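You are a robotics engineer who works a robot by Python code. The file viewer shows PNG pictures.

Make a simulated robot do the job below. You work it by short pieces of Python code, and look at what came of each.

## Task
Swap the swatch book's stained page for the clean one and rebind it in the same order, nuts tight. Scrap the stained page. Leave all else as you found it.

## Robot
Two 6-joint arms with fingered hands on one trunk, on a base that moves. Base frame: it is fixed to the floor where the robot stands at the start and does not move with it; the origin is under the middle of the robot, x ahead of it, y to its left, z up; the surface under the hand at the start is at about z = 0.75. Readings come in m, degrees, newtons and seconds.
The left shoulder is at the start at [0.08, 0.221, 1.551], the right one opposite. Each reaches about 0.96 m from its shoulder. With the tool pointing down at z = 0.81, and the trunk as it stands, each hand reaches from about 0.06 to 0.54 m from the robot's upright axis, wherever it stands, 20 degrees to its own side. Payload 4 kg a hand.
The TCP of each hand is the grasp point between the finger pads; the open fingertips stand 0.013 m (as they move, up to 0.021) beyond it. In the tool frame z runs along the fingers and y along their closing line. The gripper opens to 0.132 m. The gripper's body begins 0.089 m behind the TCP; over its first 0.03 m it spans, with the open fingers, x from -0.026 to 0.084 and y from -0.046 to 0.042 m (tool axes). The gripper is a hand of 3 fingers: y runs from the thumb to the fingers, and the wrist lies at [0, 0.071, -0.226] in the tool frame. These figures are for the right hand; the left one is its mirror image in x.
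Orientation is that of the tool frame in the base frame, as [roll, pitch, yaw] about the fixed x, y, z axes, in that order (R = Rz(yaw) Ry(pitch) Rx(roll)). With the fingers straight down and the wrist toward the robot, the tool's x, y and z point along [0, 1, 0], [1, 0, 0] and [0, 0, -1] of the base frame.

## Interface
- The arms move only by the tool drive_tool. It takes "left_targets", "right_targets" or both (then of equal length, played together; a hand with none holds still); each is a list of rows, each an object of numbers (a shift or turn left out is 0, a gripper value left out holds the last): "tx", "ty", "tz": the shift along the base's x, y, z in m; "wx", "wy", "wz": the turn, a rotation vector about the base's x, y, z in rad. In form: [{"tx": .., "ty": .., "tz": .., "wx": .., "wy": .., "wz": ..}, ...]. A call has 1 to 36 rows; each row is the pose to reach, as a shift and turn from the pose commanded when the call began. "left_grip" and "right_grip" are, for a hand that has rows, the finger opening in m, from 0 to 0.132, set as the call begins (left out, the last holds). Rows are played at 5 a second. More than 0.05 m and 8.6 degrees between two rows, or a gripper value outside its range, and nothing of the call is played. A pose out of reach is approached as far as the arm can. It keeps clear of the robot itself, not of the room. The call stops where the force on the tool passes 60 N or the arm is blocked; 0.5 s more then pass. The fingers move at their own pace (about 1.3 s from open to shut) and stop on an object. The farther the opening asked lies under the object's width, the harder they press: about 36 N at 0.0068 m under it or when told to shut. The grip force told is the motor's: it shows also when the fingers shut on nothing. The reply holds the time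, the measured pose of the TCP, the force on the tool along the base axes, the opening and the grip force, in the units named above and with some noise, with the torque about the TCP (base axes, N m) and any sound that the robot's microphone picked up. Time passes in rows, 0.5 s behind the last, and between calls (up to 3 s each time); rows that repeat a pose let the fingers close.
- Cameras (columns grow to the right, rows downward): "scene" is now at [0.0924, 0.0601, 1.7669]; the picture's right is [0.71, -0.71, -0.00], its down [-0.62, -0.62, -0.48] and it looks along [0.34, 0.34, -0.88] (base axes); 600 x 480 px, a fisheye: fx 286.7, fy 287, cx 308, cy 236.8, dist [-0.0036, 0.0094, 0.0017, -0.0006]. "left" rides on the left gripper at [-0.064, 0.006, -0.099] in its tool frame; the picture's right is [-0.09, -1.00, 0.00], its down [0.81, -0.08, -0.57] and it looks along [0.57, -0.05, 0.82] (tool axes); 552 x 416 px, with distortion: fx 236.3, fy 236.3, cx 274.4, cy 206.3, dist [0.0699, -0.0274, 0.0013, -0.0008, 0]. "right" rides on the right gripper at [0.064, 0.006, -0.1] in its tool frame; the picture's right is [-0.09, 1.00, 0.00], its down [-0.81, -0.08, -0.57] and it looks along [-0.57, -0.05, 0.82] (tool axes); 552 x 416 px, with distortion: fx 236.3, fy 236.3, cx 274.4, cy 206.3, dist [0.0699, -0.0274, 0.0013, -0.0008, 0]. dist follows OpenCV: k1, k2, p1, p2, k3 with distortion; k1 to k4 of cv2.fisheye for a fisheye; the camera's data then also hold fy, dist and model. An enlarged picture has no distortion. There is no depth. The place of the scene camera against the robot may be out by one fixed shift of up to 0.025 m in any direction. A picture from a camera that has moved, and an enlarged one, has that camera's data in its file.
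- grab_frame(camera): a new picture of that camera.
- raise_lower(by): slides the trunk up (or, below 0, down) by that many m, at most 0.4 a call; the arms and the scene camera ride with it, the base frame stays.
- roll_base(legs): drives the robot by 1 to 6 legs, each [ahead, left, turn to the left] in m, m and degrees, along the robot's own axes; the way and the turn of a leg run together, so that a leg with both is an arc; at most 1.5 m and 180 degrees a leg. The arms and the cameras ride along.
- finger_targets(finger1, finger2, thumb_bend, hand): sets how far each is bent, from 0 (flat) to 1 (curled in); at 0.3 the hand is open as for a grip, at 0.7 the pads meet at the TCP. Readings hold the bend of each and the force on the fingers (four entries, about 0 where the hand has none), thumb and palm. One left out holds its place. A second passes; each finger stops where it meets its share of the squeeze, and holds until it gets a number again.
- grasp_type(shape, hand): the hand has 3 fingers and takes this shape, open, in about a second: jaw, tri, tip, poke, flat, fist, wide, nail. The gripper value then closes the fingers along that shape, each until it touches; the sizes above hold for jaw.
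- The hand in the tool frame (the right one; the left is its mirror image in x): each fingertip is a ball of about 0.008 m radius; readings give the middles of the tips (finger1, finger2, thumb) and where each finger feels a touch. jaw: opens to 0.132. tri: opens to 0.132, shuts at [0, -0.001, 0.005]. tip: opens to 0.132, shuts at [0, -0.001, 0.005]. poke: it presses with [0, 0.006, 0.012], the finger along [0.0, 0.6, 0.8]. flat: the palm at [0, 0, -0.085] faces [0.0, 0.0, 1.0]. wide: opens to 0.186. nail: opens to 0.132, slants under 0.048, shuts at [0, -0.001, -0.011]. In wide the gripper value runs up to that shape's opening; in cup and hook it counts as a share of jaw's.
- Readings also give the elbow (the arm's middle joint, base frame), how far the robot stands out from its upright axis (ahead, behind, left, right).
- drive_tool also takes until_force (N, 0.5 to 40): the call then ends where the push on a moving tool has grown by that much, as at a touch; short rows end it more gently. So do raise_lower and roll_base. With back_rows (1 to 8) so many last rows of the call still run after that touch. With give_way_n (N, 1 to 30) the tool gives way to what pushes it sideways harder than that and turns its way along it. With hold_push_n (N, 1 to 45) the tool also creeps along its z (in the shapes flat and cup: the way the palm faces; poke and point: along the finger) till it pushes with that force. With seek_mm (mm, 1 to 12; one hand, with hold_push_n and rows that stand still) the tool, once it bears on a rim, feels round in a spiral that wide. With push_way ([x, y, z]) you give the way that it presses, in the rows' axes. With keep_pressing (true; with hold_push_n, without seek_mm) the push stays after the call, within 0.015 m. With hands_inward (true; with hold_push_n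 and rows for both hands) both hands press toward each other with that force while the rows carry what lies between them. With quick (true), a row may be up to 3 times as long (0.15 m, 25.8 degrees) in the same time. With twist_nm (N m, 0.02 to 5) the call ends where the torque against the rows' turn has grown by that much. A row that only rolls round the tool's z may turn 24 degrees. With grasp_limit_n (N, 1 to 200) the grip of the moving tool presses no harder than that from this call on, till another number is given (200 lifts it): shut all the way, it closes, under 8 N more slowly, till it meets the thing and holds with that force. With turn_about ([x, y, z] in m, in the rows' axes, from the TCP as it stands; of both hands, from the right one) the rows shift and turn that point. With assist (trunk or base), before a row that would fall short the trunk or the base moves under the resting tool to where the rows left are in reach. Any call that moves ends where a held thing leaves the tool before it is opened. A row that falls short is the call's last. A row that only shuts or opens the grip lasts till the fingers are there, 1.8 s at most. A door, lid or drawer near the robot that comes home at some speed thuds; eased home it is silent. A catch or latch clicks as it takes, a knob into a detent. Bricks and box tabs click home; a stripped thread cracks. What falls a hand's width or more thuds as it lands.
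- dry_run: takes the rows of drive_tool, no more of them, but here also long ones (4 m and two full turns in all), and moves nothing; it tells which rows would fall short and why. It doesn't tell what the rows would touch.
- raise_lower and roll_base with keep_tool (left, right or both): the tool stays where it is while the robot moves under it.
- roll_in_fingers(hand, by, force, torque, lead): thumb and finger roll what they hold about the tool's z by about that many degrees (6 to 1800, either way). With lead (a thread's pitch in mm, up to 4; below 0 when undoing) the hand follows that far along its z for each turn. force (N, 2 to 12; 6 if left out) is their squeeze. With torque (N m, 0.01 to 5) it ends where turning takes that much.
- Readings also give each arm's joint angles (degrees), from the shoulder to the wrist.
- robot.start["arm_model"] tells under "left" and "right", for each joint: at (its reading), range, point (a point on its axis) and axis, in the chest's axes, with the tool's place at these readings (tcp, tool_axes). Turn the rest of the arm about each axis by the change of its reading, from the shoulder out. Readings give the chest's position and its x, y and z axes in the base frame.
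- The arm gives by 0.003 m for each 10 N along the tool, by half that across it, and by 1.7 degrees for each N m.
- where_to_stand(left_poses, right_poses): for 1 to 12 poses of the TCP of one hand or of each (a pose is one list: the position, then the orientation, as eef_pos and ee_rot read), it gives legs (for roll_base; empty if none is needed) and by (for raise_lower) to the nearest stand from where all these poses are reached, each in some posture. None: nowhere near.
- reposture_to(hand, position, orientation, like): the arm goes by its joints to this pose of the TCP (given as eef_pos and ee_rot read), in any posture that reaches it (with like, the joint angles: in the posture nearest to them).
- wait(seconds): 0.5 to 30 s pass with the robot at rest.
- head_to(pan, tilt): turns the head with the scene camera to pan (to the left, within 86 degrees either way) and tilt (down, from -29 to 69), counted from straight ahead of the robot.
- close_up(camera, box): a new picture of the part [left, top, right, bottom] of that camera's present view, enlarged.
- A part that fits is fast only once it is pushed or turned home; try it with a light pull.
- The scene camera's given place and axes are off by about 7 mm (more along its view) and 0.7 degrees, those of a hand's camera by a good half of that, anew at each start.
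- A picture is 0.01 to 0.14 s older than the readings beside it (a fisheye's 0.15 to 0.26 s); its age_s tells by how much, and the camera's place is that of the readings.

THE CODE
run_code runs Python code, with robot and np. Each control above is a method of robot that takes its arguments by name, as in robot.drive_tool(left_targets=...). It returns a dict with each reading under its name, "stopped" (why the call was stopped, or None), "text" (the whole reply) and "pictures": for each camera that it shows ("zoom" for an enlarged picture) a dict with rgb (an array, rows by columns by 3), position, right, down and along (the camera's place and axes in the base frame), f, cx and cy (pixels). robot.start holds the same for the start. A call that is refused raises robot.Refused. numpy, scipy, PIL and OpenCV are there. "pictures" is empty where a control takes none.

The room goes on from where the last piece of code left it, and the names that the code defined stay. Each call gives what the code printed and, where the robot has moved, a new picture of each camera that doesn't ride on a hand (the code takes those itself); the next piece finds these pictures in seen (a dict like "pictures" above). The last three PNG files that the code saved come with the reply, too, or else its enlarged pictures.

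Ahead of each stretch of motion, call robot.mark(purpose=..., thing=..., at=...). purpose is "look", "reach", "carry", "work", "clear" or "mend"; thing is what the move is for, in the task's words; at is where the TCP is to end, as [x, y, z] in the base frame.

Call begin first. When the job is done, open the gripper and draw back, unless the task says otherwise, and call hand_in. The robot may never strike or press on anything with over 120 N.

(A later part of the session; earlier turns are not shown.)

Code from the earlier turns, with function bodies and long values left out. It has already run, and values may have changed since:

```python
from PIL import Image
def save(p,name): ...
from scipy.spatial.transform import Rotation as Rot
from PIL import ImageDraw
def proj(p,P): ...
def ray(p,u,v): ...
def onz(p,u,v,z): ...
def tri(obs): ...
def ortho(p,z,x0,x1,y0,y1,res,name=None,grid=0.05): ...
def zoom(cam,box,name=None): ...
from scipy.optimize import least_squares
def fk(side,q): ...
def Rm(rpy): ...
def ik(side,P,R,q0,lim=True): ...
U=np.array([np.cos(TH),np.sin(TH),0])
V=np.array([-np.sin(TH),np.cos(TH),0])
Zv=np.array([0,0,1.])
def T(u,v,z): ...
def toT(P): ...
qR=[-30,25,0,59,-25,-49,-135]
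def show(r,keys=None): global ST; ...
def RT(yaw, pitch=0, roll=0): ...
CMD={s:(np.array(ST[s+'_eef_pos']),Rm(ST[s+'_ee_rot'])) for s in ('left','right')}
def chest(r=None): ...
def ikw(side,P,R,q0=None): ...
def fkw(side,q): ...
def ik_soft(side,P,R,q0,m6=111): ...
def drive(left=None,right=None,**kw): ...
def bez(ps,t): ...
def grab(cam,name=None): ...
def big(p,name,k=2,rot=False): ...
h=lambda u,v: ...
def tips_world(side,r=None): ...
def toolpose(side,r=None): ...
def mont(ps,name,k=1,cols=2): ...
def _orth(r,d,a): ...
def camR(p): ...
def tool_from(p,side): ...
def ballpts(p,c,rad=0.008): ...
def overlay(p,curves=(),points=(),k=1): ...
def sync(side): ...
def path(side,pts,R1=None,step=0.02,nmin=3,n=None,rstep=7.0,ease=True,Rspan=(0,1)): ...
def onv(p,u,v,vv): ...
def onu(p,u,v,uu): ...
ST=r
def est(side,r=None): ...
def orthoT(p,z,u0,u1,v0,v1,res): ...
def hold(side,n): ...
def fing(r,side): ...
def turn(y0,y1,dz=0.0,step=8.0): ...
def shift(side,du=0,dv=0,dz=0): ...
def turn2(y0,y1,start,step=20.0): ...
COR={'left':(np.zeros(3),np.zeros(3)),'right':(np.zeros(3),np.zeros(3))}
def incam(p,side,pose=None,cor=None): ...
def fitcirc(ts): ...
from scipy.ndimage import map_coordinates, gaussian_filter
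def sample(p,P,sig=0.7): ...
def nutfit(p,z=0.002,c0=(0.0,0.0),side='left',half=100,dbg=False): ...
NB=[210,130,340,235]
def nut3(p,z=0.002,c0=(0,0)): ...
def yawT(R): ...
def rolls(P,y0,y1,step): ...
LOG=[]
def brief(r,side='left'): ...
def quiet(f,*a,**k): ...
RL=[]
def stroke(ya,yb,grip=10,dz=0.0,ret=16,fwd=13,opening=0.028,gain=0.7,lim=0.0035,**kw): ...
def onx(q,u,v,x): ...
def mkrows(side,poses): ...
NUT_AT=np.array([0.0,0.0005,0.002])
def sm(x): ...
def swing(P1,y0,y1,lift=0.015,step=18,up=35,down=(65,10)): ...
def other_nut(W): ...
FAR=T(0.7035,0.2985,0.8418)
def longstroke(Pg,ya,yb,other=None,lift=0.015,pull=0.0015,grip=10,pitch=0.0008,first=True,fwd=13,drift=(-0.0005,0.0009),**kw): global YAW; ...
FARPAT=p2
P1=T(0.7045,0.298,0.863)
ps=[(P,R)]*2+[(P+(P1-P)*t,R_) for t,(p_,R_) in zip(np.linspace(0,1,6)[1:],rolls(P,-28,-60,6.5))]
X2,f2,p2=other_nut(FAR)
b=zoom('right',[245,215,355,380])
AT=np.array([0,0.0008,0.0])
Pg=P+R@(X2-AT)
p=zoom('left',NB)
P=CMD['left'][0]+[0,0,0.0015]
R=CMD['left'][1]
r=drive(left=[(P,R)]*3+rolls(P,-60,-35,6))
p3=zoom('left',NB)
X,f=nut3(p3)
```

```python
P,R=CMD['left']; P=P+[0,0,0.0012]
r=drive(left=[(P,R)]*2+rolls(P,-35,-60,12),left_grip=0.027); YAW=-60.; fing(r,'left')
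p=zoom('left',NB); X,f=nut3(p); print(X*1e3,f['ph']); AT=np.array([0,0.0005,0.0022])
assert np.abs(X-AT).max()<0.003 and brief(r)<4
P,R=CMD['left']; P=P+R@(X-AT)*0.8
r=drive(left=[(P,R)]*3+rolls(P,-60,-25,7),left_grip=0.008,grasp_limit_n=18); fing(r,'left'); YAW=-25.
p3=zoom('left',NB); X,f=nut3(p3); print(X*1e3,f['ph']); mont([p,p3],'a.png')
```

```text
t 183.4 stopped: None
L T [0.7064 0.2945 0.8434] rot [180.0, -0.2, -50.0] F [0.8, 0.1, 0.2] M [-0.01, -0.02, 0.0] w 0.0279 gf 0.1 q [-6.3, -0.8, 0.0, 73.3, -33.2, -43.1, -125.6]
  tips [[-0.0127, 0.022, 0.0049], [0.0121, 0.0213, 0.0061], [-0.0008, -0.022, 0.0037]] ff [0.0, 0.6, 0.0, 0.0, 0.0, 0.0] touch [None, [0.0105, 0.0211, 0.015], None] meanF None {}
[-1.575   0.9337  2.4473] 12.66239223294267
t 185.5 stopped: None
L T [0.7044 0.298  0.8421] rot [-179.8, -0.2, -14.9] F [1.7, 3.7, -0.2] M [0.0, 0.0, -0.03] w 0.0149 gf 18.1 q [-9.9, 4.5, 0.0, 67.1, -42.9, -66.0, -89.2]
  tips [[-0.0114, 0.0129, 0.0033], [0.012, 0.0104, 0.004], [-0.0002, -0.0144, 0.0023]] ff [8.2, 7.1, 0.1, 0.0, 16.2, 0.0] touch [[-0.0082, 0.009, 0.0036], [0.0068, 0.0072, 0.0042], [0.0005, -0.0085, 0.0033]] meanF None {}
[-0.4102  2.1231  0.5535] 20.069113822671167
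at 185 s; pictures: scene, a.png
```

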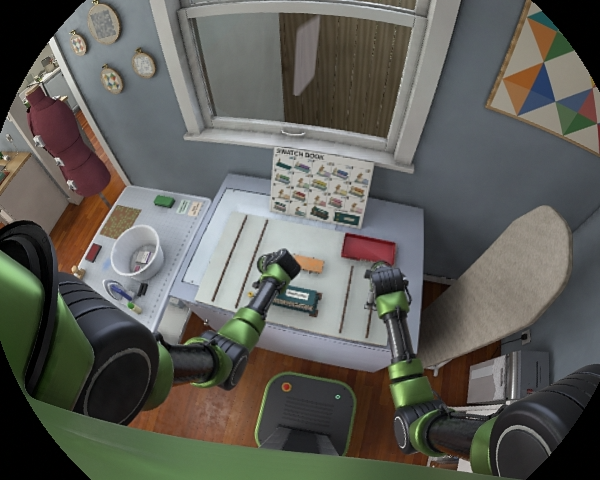

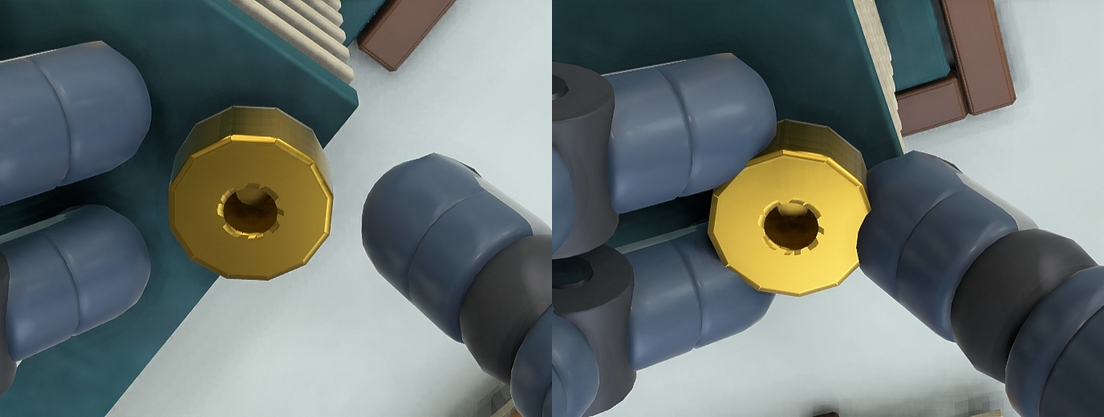

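```python
def longstroke(Pg,ya,yb,lift=0.0,pull=0.0,grip=10,pitch=0.001,fwd=13,drift=(-0.0005,0.0008),at=None,width=0.008,**kw):
    global YAW
    at=NUT_AT if at is None else np.array(at)
    P,R=CMD['left']; dr=T(drift[0],drift[1],0)*np.sign(yb-ya)
    sw=swing(Pg,YAW,ya,lift) if abs(YAW-ya)>100 else [(Pg,R_) for p_,R_ in rolls(Pg,YAW,ya,12)]
    r=quiet(drive,left=[(np.r_[P[:2],min(P[2],Pg[2])],R)]+sw+[sw[-1]],left_grip=0.028,quick=True); YAW=ya
    p=zoom('left',NB); X,f=nut3(p); P,R=CMD['left']; W=toT(P+R@X); LOG.append((W,p)); RL.append(zoom('right',[278,322,334,362]))
    print('free: nut tool',X*1e3,'world',W,'ph %.1f mad %.3f F %.1f'%(f['ph'],f['mad'],brief(r)),r['stopped'])
    if r['stopped'] or brief(r)>2.8 or f['mad']>0.06 or np.abs(X-at).max()>0.0035: return None
    P=P+R@((X-at)*[0.7,0.7,1]); ps=rolls(P,ya,yb,fwd); rise=pitch*(yb-ya)/360
    ps=[(p_+(dr+[0,0,rise])*(i+1)/len(ps),R_) for i,(p_,R_) in enumerate(ps)]; Pn=ps[-1][0].copy()
    if pull: ps+=[(Pn+[0,0,pull],ps[-1][1])]
    r=quiet(drive,left=[(P,R)]*2+ps,left_grip=width,grasp_limit_n=grip,quick=True,**kw); YAW=yb if not r['stopped'] else (yawT(CMD['left'][1])+90)%360-90
    p=zoom('left',NB); X,f=nut3(p); LOG.append((None,p))
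    print('   held: nut tool',X*1e3,'ph %.1f'%f['ph'],'F',r['left_wrist_force'],'Mz',r['left_ft_torque'][2],'w',r['left_grip_width'],'gf',r['left_finger_force'],r['stopped'],'t',r['t'],'tips y',[t[1] for t in r['left_fingertips']])
    return Pn-dr if not r['stopped'] and np.abs(X-at).max()<0.004 else None
P=CMD['left'][0]
ps=[(P,RT(y)) for y in range(-25,206,15)]
print(robot.dry_run(left_targets=mkrows('left',ps))['text'][:150])
Pg=longstroke(P+[0,0,0.001],-60,205,at=(0,0.0005,0.003))
if Pg is not None: Pg=longstroke(Pg,-60,205,lift=0.002,at=(0,0.0005,0.0027))
mont([l[1] for l in LOG[-4:]],'a.png'); mont(RL[-2:],'b.png')
```

```text
every row is in reach
left fingertips at the last pose, as now bent (base frame): [[0.645, 0.432, 0.839], [0.625, 0.418, 0.839], [0.648, 0.402, 0.84]]
free: nut tool [1.2596 0.3733 3.1023] world [0.703  0.2976 0.8405] ph 15.3 mad 0.018 F 0.3 None
   held: nut tool [0.3575 1.4014 2.222 ] ph 14.7 F [2.4, -0.6, 0.4] Mz -0.05 w 0.0142 gf 10.1 None t 193.5 tips y [0.0119, 0.0118, -0.0151]
free: nut tool [-0.0831 -0.9685  3.2756] world [0.704  0.2987 0.8409] ph 19.5 mad 0.019 F 1.6 None
   held: nut tool [0.2559 1.411  1.1645] ph 16.2 F [2.4, -1.9, 1.0] Mz -0.02 w 0.0155 gf 10.3 None t 203.5 tips y [0.0127, 0.0117, -0.015]
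at 203 s; pictures: scene, a.png, b.png
```

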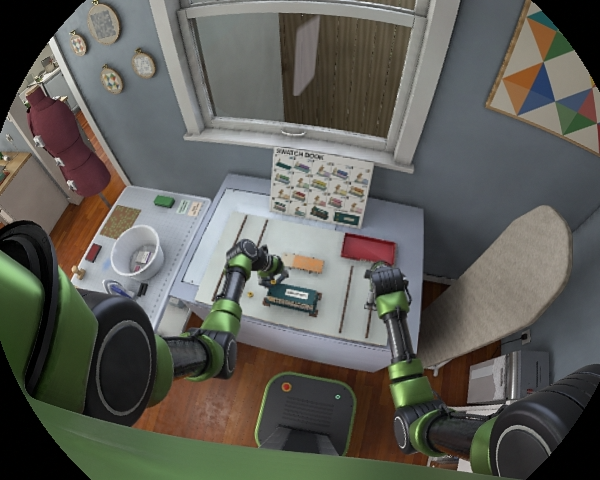

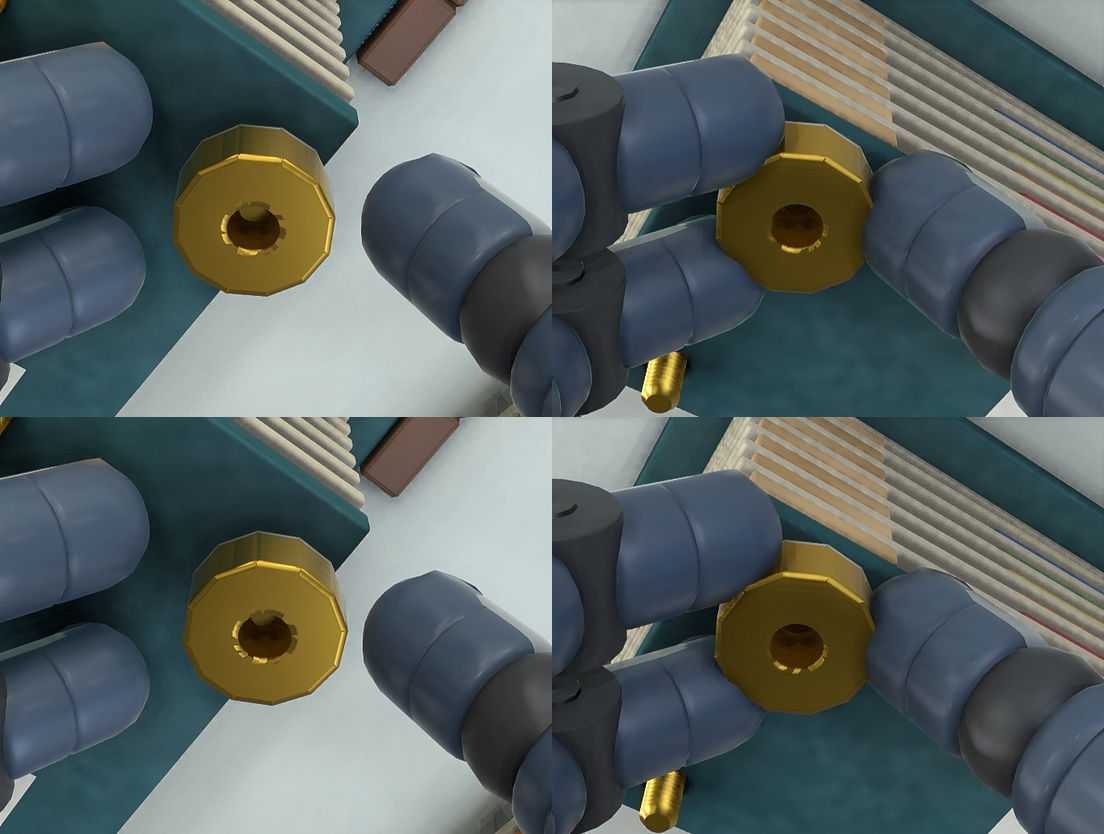

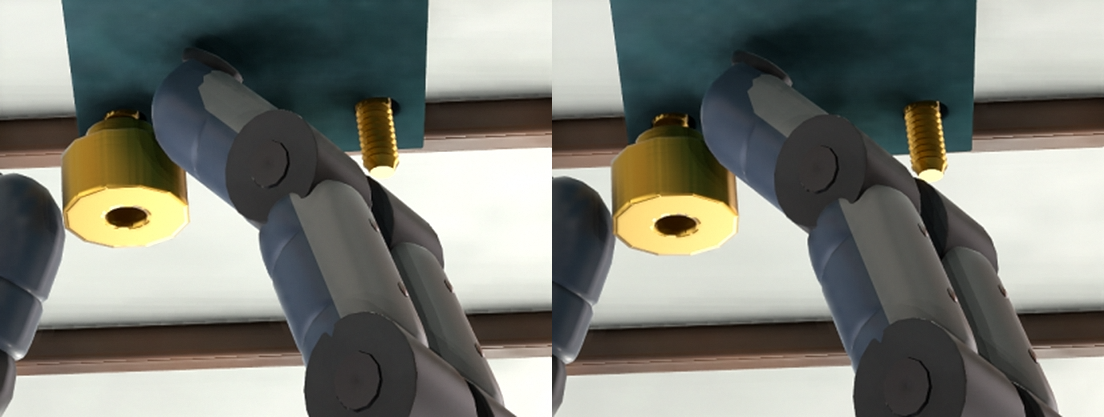

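```python
for i in range(3):
    Pg=longstroke(Pg,-60,205,lift=0.002,at=(0,0.0005,0.0027),drift=(0,0),pull=0.002 if i==2 else 0)
    if Pg is None: break
mont([l[1] for l in LOG[-4:]],'a.png'); mont(RL[-3:]+[zoom('right',[278,322,334,362])],'b.png')
```

```text
free: nut tool [-0.3822  0.3829  2.247 ] world [0.7036 0.2989 0.8421] ph 20.6 mad 0.019 F 0.8 None
   held: nut tool [-0.1369  1.3687  1.878 ] ph 26.2 F [0.3, 0.4, -0.4] Mz 0.01 w 0.0153 gf 9.8 None t 214.3 tips y [0.0118, 0.0115, -0.0153]
free: nut tool [0.6949 0.0112 3.2756] world [0.7044 0.2984 0.8423] ph 1.0 mad 0.024 F 0.4 None
   held: nut tool [0.2872 0.99   1.6406] ph 29.8 F [-0.7, -2.7, 1.4] Mz -0.01 w 0.0138 gf 9.4 None t 225.3 tips y [0.0116, 0.0115, -0.0152]
free: nut tool [0.3355 0.388  2.8308] world [0.7044 0.2983 0.8429] ph 4.1 mad 0.018 F 0.3 None
   held: nut tool [0.6128 1.8307 1.9637] ph 28.5 F [0.4, -1.3, -1.8] Mz 0.02 w 0.0144 gf 9.6 None t 236.0 tips y [0.0119, 0.0125, -0.0149]
at 236 s; pictures: scene, a.png, b.png
```

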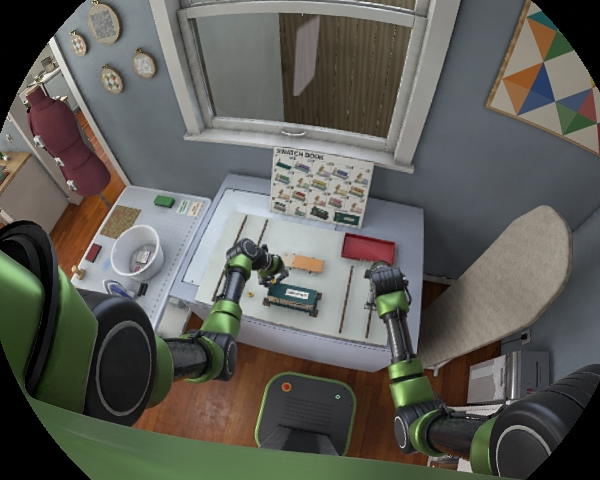

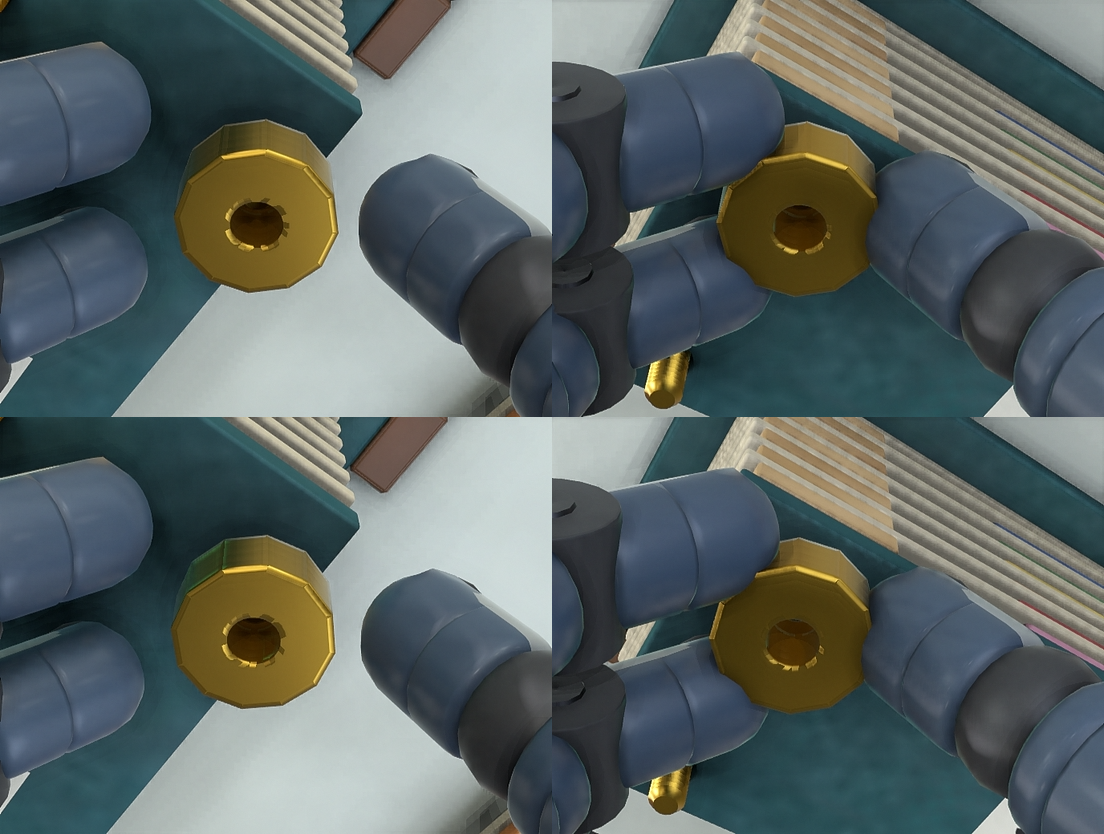

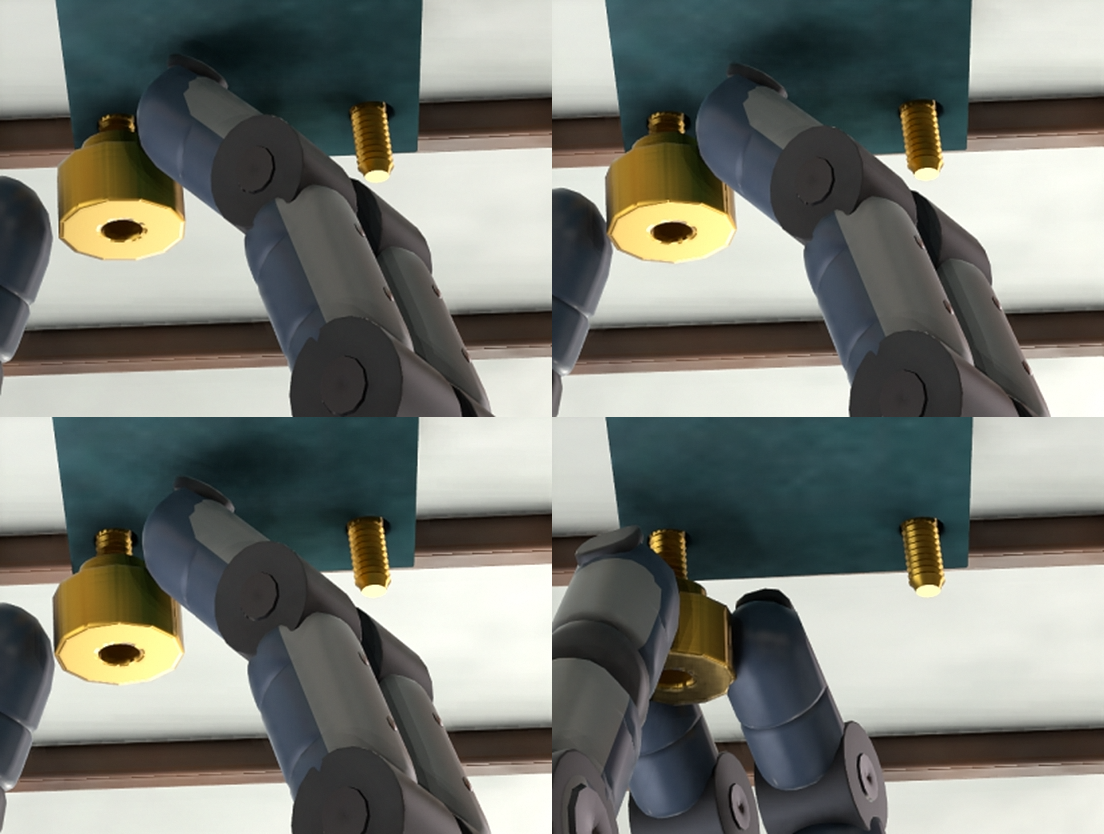

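```python
P,R=CMD['left']; print(toT(P))
r=drive(left=[(P+[0.0001,-0.0003,0.0015],R),(P+[0.0001,-0.0004,0.003],R)])
p=zoom('left',NB); X,f=nut3(p); print(X*1e3)
mont([LOG[-1][1],p,RL[-1],zoom('right',[278,322,334,362])],'a.png')
```

```text
[0.7048 0.2986 0.8483]
t 236.8 stopped: None
L T [0.7058 0.2954 0.8503] rot [180.0, -0.2, -144.9] F [0.1, -0.3, 0.4] M [-0.02, -0.04, -0.01] w 0.0143 gf 10.7 q [9.4, 4.6, 0.0, 68.5, 42.3, -67.4, 90.3]
[0.6794 1.9195 1.9892]
at 237 s; pictures: scene, a.png
```

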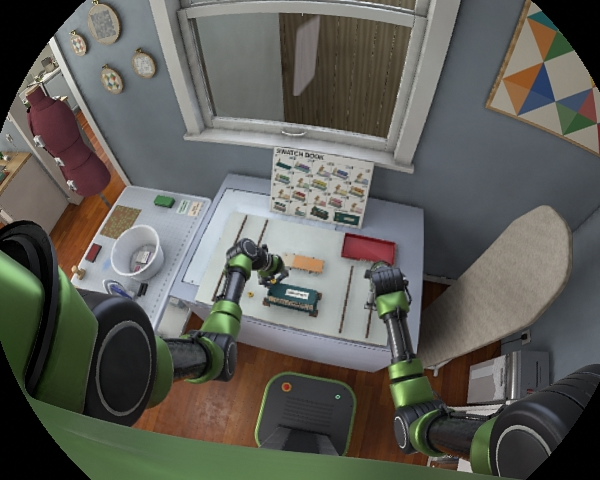

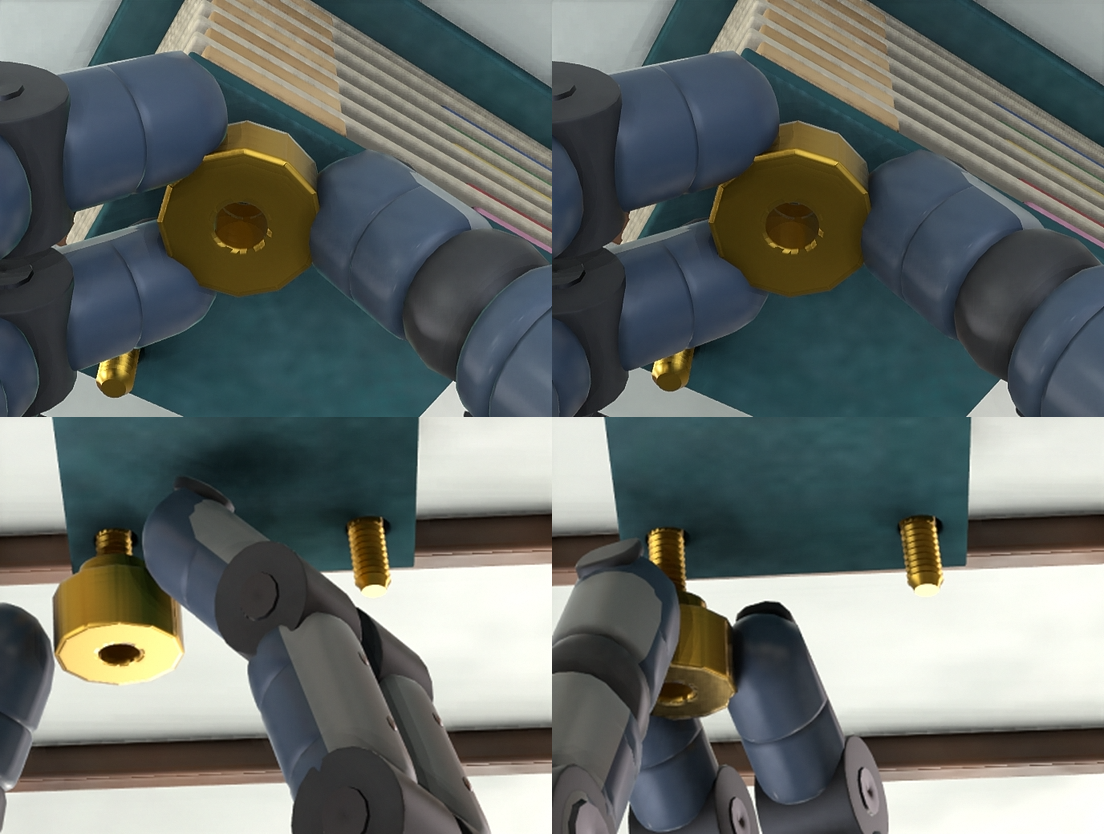

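```python
c=toT(CMD['left'][0]); PARK=(0.745,0.465,0.86); PY=245
Lp=path('left',[(c[0],c[1],0.885),(0.73,0.42,0.885),PARK],RT(PY),n=16,Rspan=(0.25,1))
HOV=(0.683,0.235,0.895)
Rp=path('right',[(0.69,0.1,0.93),HOV],RT(-90),n=16)
print(robot.dry_run(left_targets=mkrows('left',Lp),right_targets=mkrows('right',Rp))['text'])
c_,A=chest()
for H in (1.583,1.45,1.32):
    cc=c_.copy();cc[2]=H
    q,e=ik('left',A.T@(T(*PARK)-cc),A.T@RT(PY),[20,5,0,80,35,-60,130]); print(H,np.round(q),round(e,3))
    q,e=ik('right',A.T@(T(*HOV)-cc),A.T@RT(-90),qR); print(H,np.round(q),round(e,3))
print(toT(CMD['right'][0]),toT(ST['right_eef_pos']))
```

```text
every row is in reach
left fingertips at the last pose, as now bent (base frame): [[0.645, 0.6, 0.855], [0.639, 0.577, 0.856], [0.668, 0.581, 0.857]]
right fingertips at the last pose, as now bent (base frame): [[0.586, 0.33, 0.891], [0.581, 0.353, 0.89], [0.684, 0.359, 0.892]]
1.583 [ 27.  13.   0.  59.  40. -53. 108.] 0.0
1.583 [ -50.   22.    0.   52.  -38.  -53. -111.] 0.0
1.45 [ 27.   8.   0.  88.  32. -72. 124.] 0.0
1.45 [ -50.   18.    0.   81.  -31.  -74. -127.] 0.0
1.32 [ 27.  12.   0. 105.  31. -90. 135.] 0.0
1.32 [ -50.   22.    0.   97.  -30.  -91. -137.] 0.0
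[ 0.6988 -0.042   0.9353] [ 0.6998 -0.0417  0.9357]
at 237 s; pictures: scene
```

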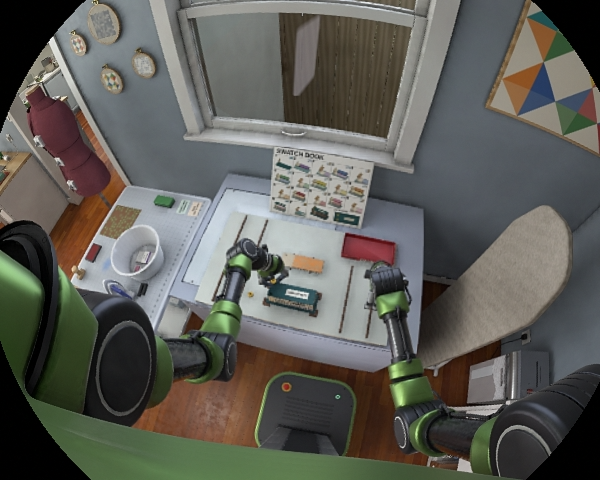

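```python
RA=grab('right'); RApose=CMD['right']; RAz=[zoom('right',b) for b in ([40,20,280,200],[250,20,490,200],[130,220,270,330])]
SA=zoom('scene',[320,215,410,345])
robot.mark(purpose='carry',thing='far nut',at=T(*PARK).tolist())
r=drive(left=Lp,right=Rp); YAW=245.
robot.mark(purpose='reach',thing='front cover',at=T(*HOV).tolist())
r=robot.raise_lower(by=-0.26,keep_tool='both'); show(r); print(r['chest position'],r['chest axes'])
L4=grab('left','a.png'); R4=grab('right','b.png')
print(toT(tool_from(L4,'left')[0]),toT(tool_from(R4,'right')[0]))
```

```text
t 241.4 stopped: None
L T [0.7448 0.4637 0.8625] rot [180.0, 0.1, -104.9] F [0.1, -0.3, 0.7] M [-0.02, 0.0, -0.02] w 0.0143 gf 9.9 q [26.8, 12.0, 0.0, 60.9, 39.5, -52.8, 108.8]
R T [0.6843 0.2346 0.8957] rot [-180.0, -0.1, -80.1] F [0.0, -0.5, 0.1] M [0.01, 0.02, 0.0] w 0.0846 gf 0.0 q [-50.3, 21.2, 0.0, 53.7, -38.4, -53.8, -111.6]
t 245.7 stopped: None
L T [0.7452 0.4636 0.863 ] rot [180.0, 0.1, -104.9] F [0.1, 0.6, -0.6] M [-0.01, 0.0, -0.05] w 0.0143 gf 10.4 q [26.8, 11.4, 0.0, 106.5, 30.5, -90.4, 135.6]
R T [0.6847 0.2349 0.8957] rot [-180.0, -0.1, -80.1] F [0.0, -0.9, -0.1] M [0.0, -0.05, -0.04] w 0.0846 gf 0.1 q [-50.3, 21.8, 0.0, 97.5, -30.1, -91.1, -137.4]
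[0.2047, 0.1118, 1.3226] [[0.9831, 0.1828, -0.0022], [-0.1828, 0.9832, -0.0014], [0.0019, 0.0018, 1.0]]
[0.7457 0.4668 0.8621] [0.6836 0.2358 0.8941]
at 246 s; pictures: scene, a.png, b.png
```

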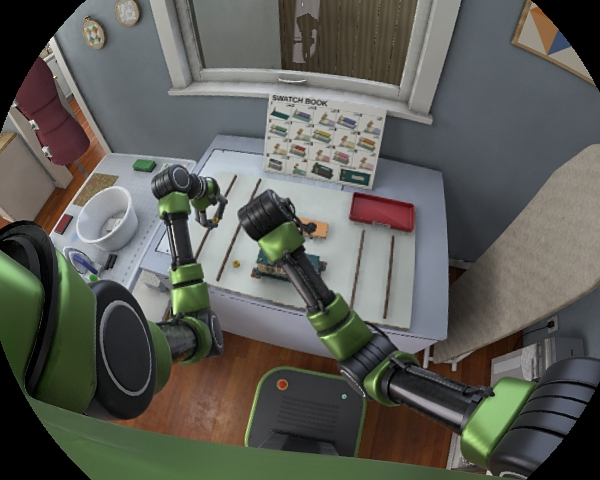

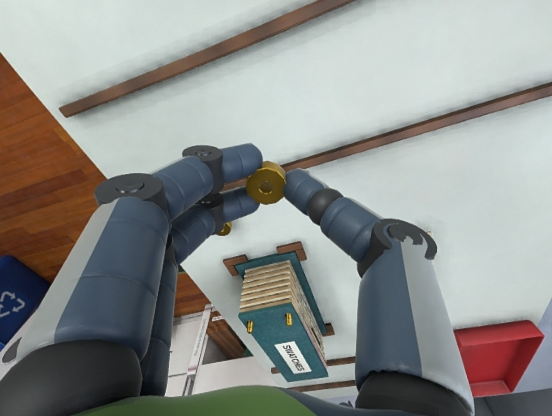

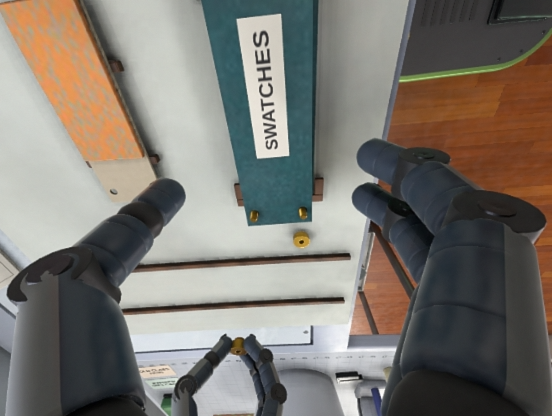

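```python
A1=zoom('left',[225,262,315,345]); big(A1,'a.png'); A2=zoom('right',[230,185,330,240]); big(A2,'b.png'); A3=zoom('right',[185,0,385,235]); big(A3,'c.png')
RP4=CMD['right']; LP4=CMD['left']
```

```text
at 246 s; pictures: a.png, b.png, c.png
```

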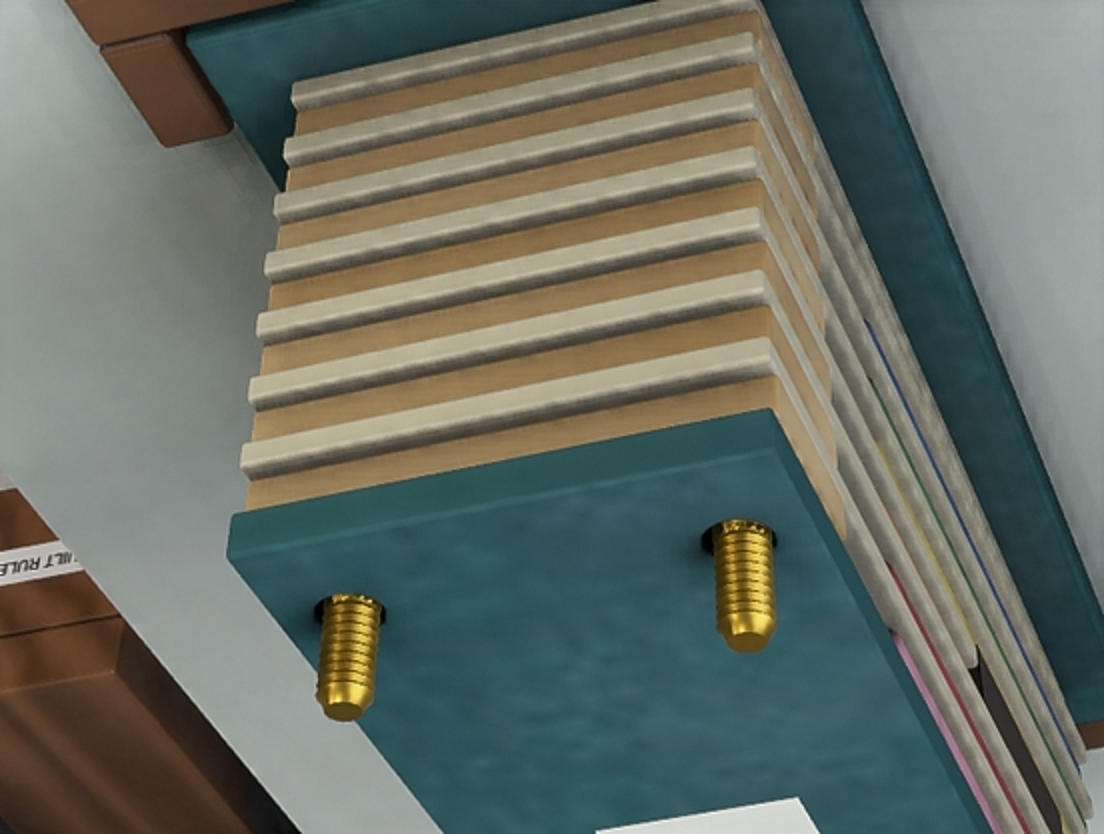

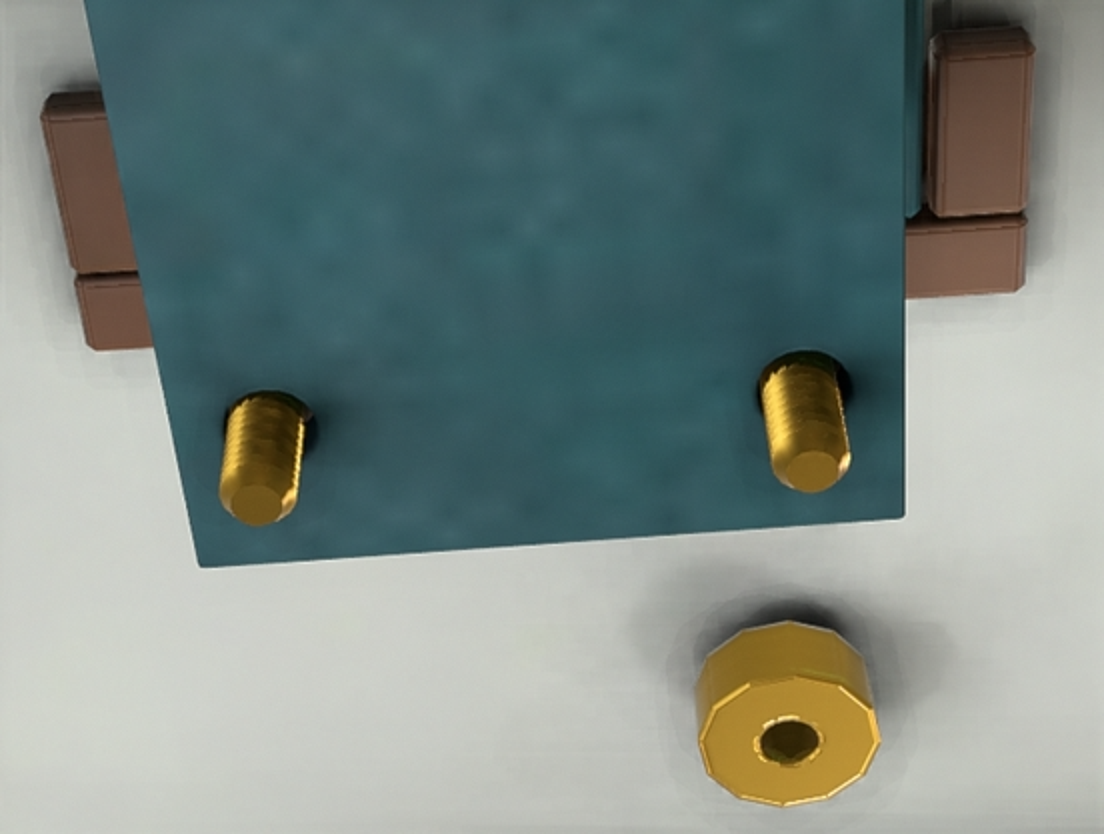

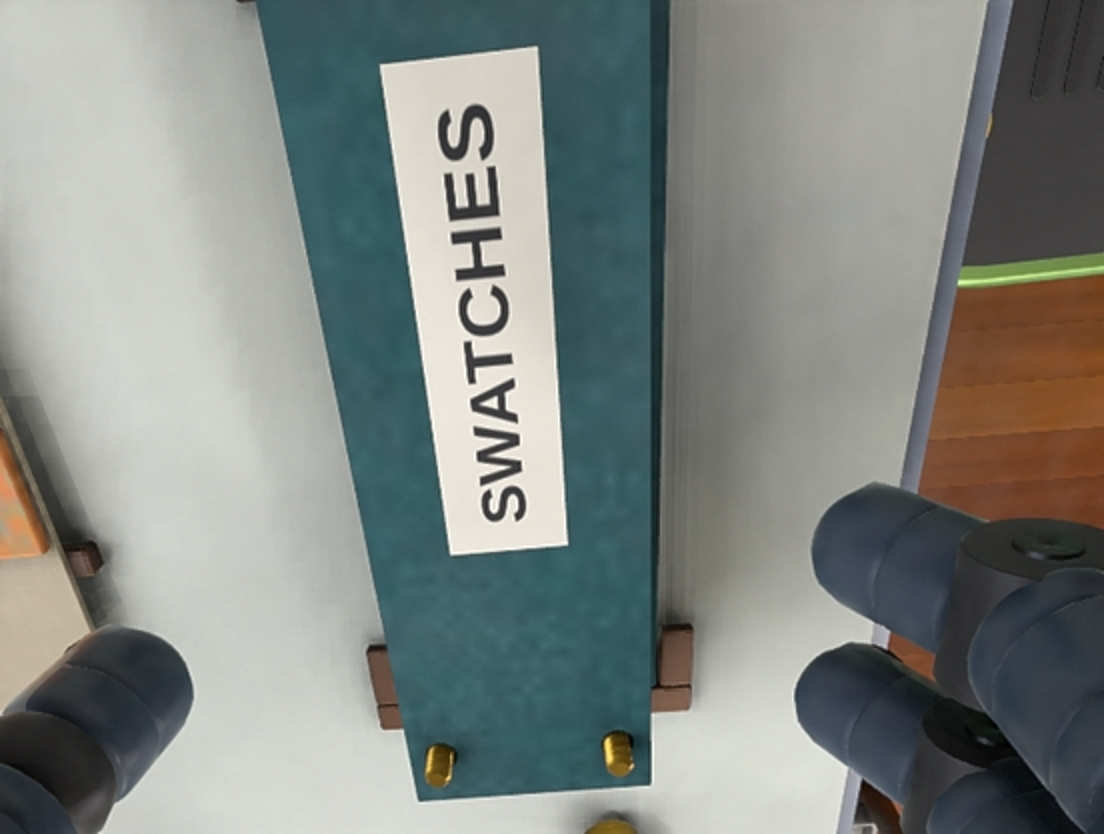

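```python
COR['right']=(np.array([-0.0021,0.0016,-0.0014]),np.zeros(3))
LPm=(T(0.7452,0.4647,0.8625),RT(245.05)); RPm=(T(0.684,0.2351,0.8951),RT(-90.05))
qa=incam(A1,'left',LPm); q2=incam(A2,'right',RPm); q3=incam(A3,'right',RPm)
for k,(a,b) in {'near tip':((342,710),(812,472)),'far tip':((747,641),(256,505)),'cover NL':((227,558),(904,518)),'cover FL':((773,449),(199,567)),'near hole':((350,613),(806,385)),'far hole':((739,540),(269,424))}.items():
    X,e=tri([(qa,*h(*a)),(q2,*h(*b))]); print(k,toT(X),e)
X,e=tri([(qa,*h(597,831)),(q3,*h(568,545))]); print('label',toT(X),e)
X,e=tri([(qa,*h(797,798)),(q3,*h(450,555))]); print('label',toT(X),e)
print('nut on mat',toT(onz(q2,*h(790,741),0.7733)))
vv=0.3115
zz=[toT(onv(qa,*h(*p_),vv)) for p_ in ((293,83),(286,139),(275,195),(266,254),(258,314),(249,378),(242,445),(232,514),(227,558))]
print(np.array(zz)); print(np.diff(np.array(zz)[:,2]))
print('card top',toT(onv(qa,*h(240,467),vv)))
```

```text
near tip [0.6624 0.2996 0.836 ] [array([ 3.3, -1.1]), array([4.2, 1.4])]
far tip [0.7049 0.2985 0.8364] [array([ 7.9, -0.5]), array([9.6, 1.5])]
cover NL [0.6544 0.3128 0.8261] [array([ 1.8, -0.6]), array([2.1, 0.8])]
cover FL [0.7125 0.3125 0.8264] [array([ 8.1, -0.4]), array([9.1, 1.2])]
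near hole [0.6619 0.2987 0.8257] [array([ 2.9, -0.9]), array([3.6, 1.2])]
far hole [0.7046 0.2984 0.8261] [array([ 7.6, -0.5]), array([9.2, 1.4])]
label [0.6708 0.2468 0.8255] [array([ 4.9, -0.9]), array([2.6, 0.6])]
label [0.6951 0.2466 0.8258] [array([ 8.1, -0.3]), array([4.2, 0.7])]
nut on mat [0.6613 0.3879 0.7733]
[[0.6538 0.3115 0.7653]
 [0.6539 0.3115 0.7736]
 [0.6534 0.3115 0.7814]
 [0.6532 0.3115 0.7893]
 [0.6532 0.3115 0.7971]
 [0.6531 0.3115 0.805 ]
 [0.6533 0.3115 0.8129]
 [0.6532 0.3115 0.8205]
 [0.6533 0.3115 0.8253]]
[0.0083 0.0078 0.0079 0.0077 0.0079 0.0079 0.0077 0.0047]
card top [0.6534 0.3115 0.8154]
at 246 s; pictures: none, as the robot has not moved
```

```python
B1=zoom('right',[0,0,190,215]); SB=zoom('scene',[330,180,430,330])
mont(RAz+[B1],'a.png',k=1); save(SB,'b.png')
def orthoG(p,z,u0,u1,v0,v1,res,grid=0.02):
    im=Image.fromarray(orthoT(p,z,u0,u1,v0,v1,res)['rgb']); D=ImageDraw.Draw(im,'RGBA')
    for g in np.arange(np.ceil(u0/grid)*grid,u1,grid):
        r_=(u1-g)/res; D.line([(0,r_),(im.size[0],r_)],fill=(0,0,255,60)); D.text((2,r_),'%.3f'%g,fill=(255,0,0,255))
    for g in np.arange(np.ceil(v0/grid)*grid,v1,grid):
        c_=(v1-g)/res; D.line([(c_,0),(c_,im.size[1])],fill=(0,0,255,60)); D.text((c_+2,2),'%.3f'%g,fill=(255,0,0,255))
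    return im
qRA=incam(RA,'right',(T(0.6995,-0.0418,0.935),RT(-90.05)))
orthoG(qRA,0.766,0.54,1.04,-0.16,0.34,0.0005).save('c.png')
```

```text
at 246 s; pictures: a.png, b.png, c.png
```

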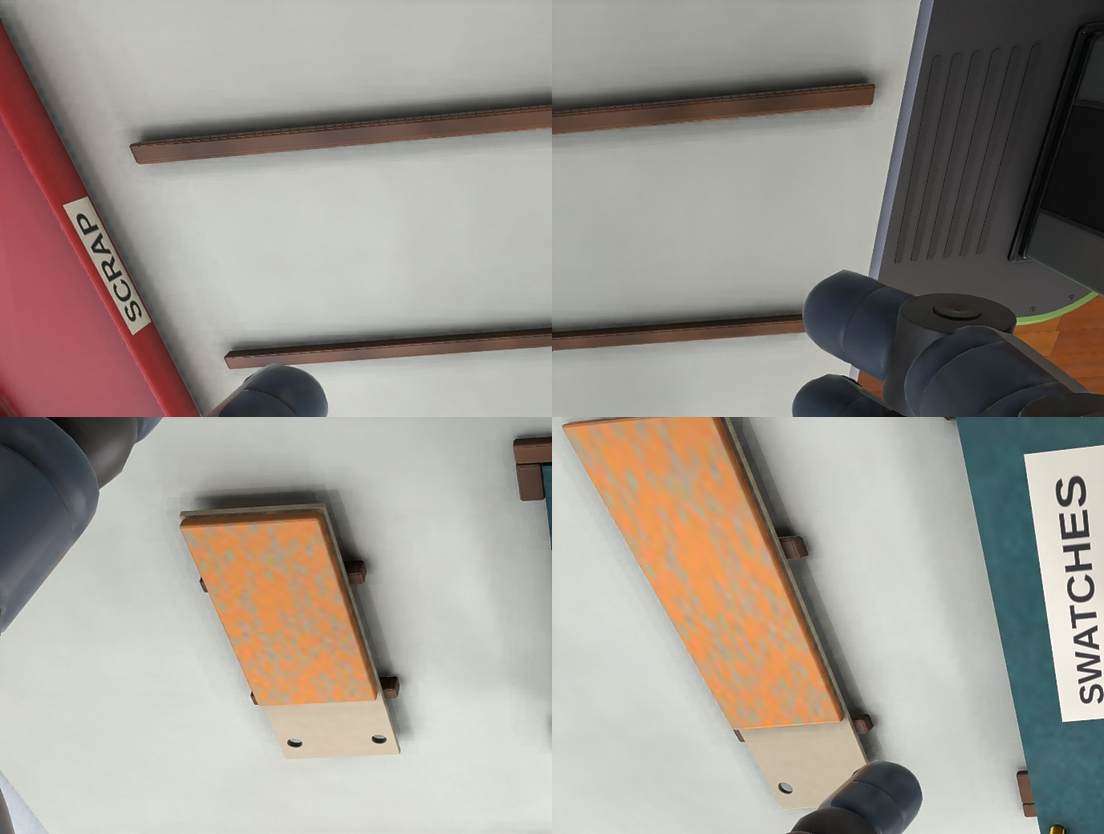

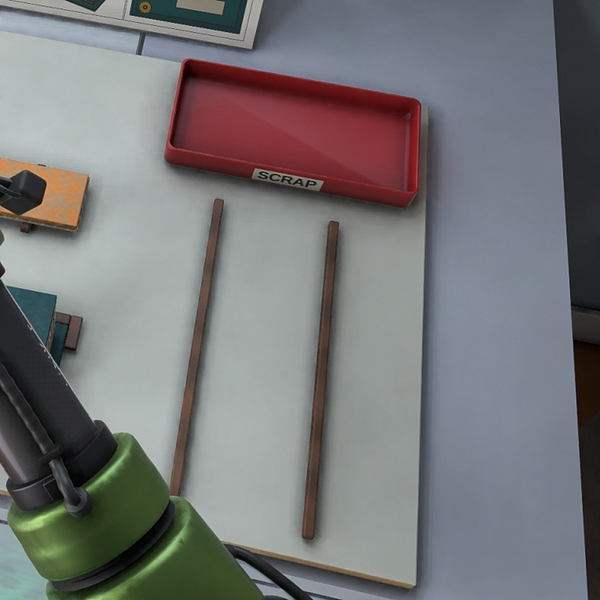

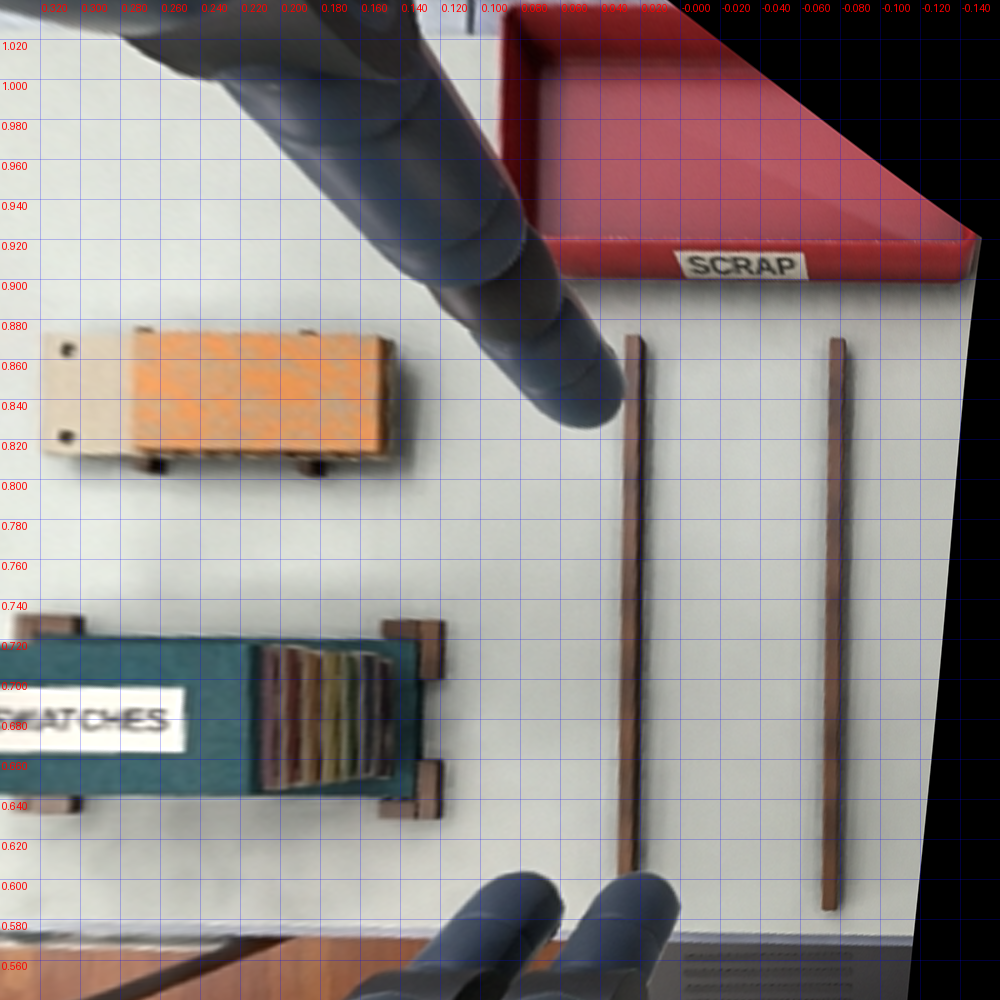

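```python
BT=np.array([U,V,Zv]).T     # table axes -> base axes
def seg(a,b,n):
    a,b=np.array(a,float),np.array(b,float); t=np.linspace(0.04,0.96,n)[:,None]; d=(b-a)/np.linalg.norm(b-a); return a+(b-a)*t,np.tile(d,(n,1))
def arc(c,r,a0=0,a1=360,n=24):
    t=np.radians(np.linspace(a0,a1,n,endpoint=(a1-a0)<360)); return np.array(c)+r*np.stack([np.cos(t),np.sin(t),0*t],-1),np.stack([-np.sin(t),np.cos(t),0*t],-1)
def cat(*ms): return np.vstack([m[0] for m in ms]),np.vstack([m[1] for m in ms])
def Ro(x): return Rot.from_euler('xyz',x[3:6],degrees=True).as_matrix()   # roll about u, pitch about v, yaw
def world(x,P): return (P@Ro(x).T+x[:3])@BT.T
def edges(q,P,D,rng):
    a=proj(q,P); b=proj(q,P+1e-4*D); t=b-a; t/=np.linalg.norm(t,axis=1)[:,None]+1e-12; n=np.stack([-t[:,1],t[:,0]],-1)
    if '_sm' not in q: q['_sm']=np.stack([gaussian_filter(q['rgb'][...,k].astype(float),0.9) for k in range(3)],-1)
    im=q['_sm']; s=np.arange(-rng-1,rng+1.01,0.25); prof=0
    for k in (-1.5,0,1.5):
        uv=a[:,None]+k*t[:,None]+s[None,:,None]*n[:,None]
        prof=prof+np.stack([map_coordinates(im[...,c],[uv[...,1],uv[...,0]],order=1,mode='nearest') for c in range(3)],-1)/3
    g=np.linalg.norm(prof[:,8:]-prof[:,:-8],axis=-1); ss_=s[4:-4]; gw=g*np.exp(-0.5*(ss_/(rng*0.9))**2); k=gw.argmax(1)
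    ok=(g[np.arange(len(k)),k]>6)&(a[:,0]>3)&(a[:,0]<im.shape[1]-4)&(a[:,1]>3)&(a[:,1]<im.shape[0]-4)
    return a+ss_[k][:,None]*n,n,ok
def fit(views,x0,sig,rngs=(12,6,3),name=None,k=1):
    """views: list of (camera, model); x = u,v,z,roll,pitch,yaw of the model in the table frame"""
    x0=np.array(x0,float); sig=np.array(sig,float); x=x0.copy()
    for rng in rngs:
        obs=[edges(q,world(x,m[0]),m[1]@Ro(x).T@BT.T,rng) for q,m in views]
        def res(x_):
            o=[np.sum((proj(q,world(x_,m[0]))-e)*n,1)[ok] for (q,m),(e,n,ok) in zip(views,obs)]
            o=np.concatenate(o); fs=rng/4; o=np.sign(o)*fs*np.sqrt(np.log1p((o/fs)**2))
            return np.r_[o,(x_-x0)/sig]
        s_=least_squares(res,x,x_scale=np.minimum(sig,[1e-3]*3+[1]*3)); x=s_.x
    err=np.abs(s_.fun[:-6]); info='n %d med %.2f px inl %.2f'%(len(err),np.median(err),np.mean(err<0.7))
    if name:
        o=[]
        for q,m in views:
            im=Image.fromarray(q['rgb']).resize((q['rgb'].shape[1]*k,q['rgb'].shape[0]*k),Image.BICUBIC); D_=ImageDraw.Draw(im)
            for u_,v_ in (proj(q,world(x,m[0]))+0.5)*k-0.5: D_.ellipse([u_-1,v_-1,u_+1,v_+1],fill=(255,0,0))
            o.append({'rgb':np.array(im)})
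        mont(o,name,cols=min(2,len(o)) if k==1 else 1)
    return x,info
HW=0.029; HS=0.02125; END=0.0137; LEN=0.170
def longedges(v0,v1,z=0.0,hw=HW,n=20): return cat(seg((-hw,v0,z),(-hw,v1,z),n),seg((hw,v0,z),(hw,v1,z),n))
endedge=seg((-HW,END,0),(HW,END,0),20)
def tips(z=0.0,r=0.00195): return cat(arc((-HS,0,z),r,n=20),arc((HS,0,z),r,n=20))
x,i=fit([(q3,cat(longedges(END,-0.14,n=30),endedge)),(q2,cat(longedges(END,-0.03),endedge))],[0.6835,0.2987,0.8262,0,0,0],[.01,.01,.003,.3,.3,3],name='a.png'); print(x,i); XC=x
x,i=fit([(q2,tips()),(qa,tips())],[0.6836,0.299,0.8362,0,0,-1.4],[.01,.01,.003,.3,.3,3],rngs=(8,5,3),name='b.png'); print(x,i)
x,i=fit([(q2,tips())],[0.6836,0.299,0.8362,0,0,-1.4],[.01,.01,.0001,.1,.1,3],rngs=(8,5,3)); print(x,i)
x,i=fit([(qa,tips())],[0.6836,0.299,0.8362,0,0,-1.4],[.01,.01,.0001,.1,.1,3],rngs=(8,5,3)); print(x,i)
```

```text
[ 0.6841  0.2953  0.8304 -0.4015 -0.0442 -0.2125] n 140 med 0.23 px inl 0.81
[ 0.6842  0.2993  0.8354  0.0697  0.4572 -0.6423] n 77 med 0.83 px inl 0.43
[ 0.6843  0.2987  0.8362  0.0029 -0.0015 -1.0308] n 39 med 0.50 px inl 0.67
[0.6831 0.3005 0.8362 0.005  0.0351 2.7581] n 40 med 0.32 px inl 0.90
at 246 s; pictures: a.png, b.png
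```

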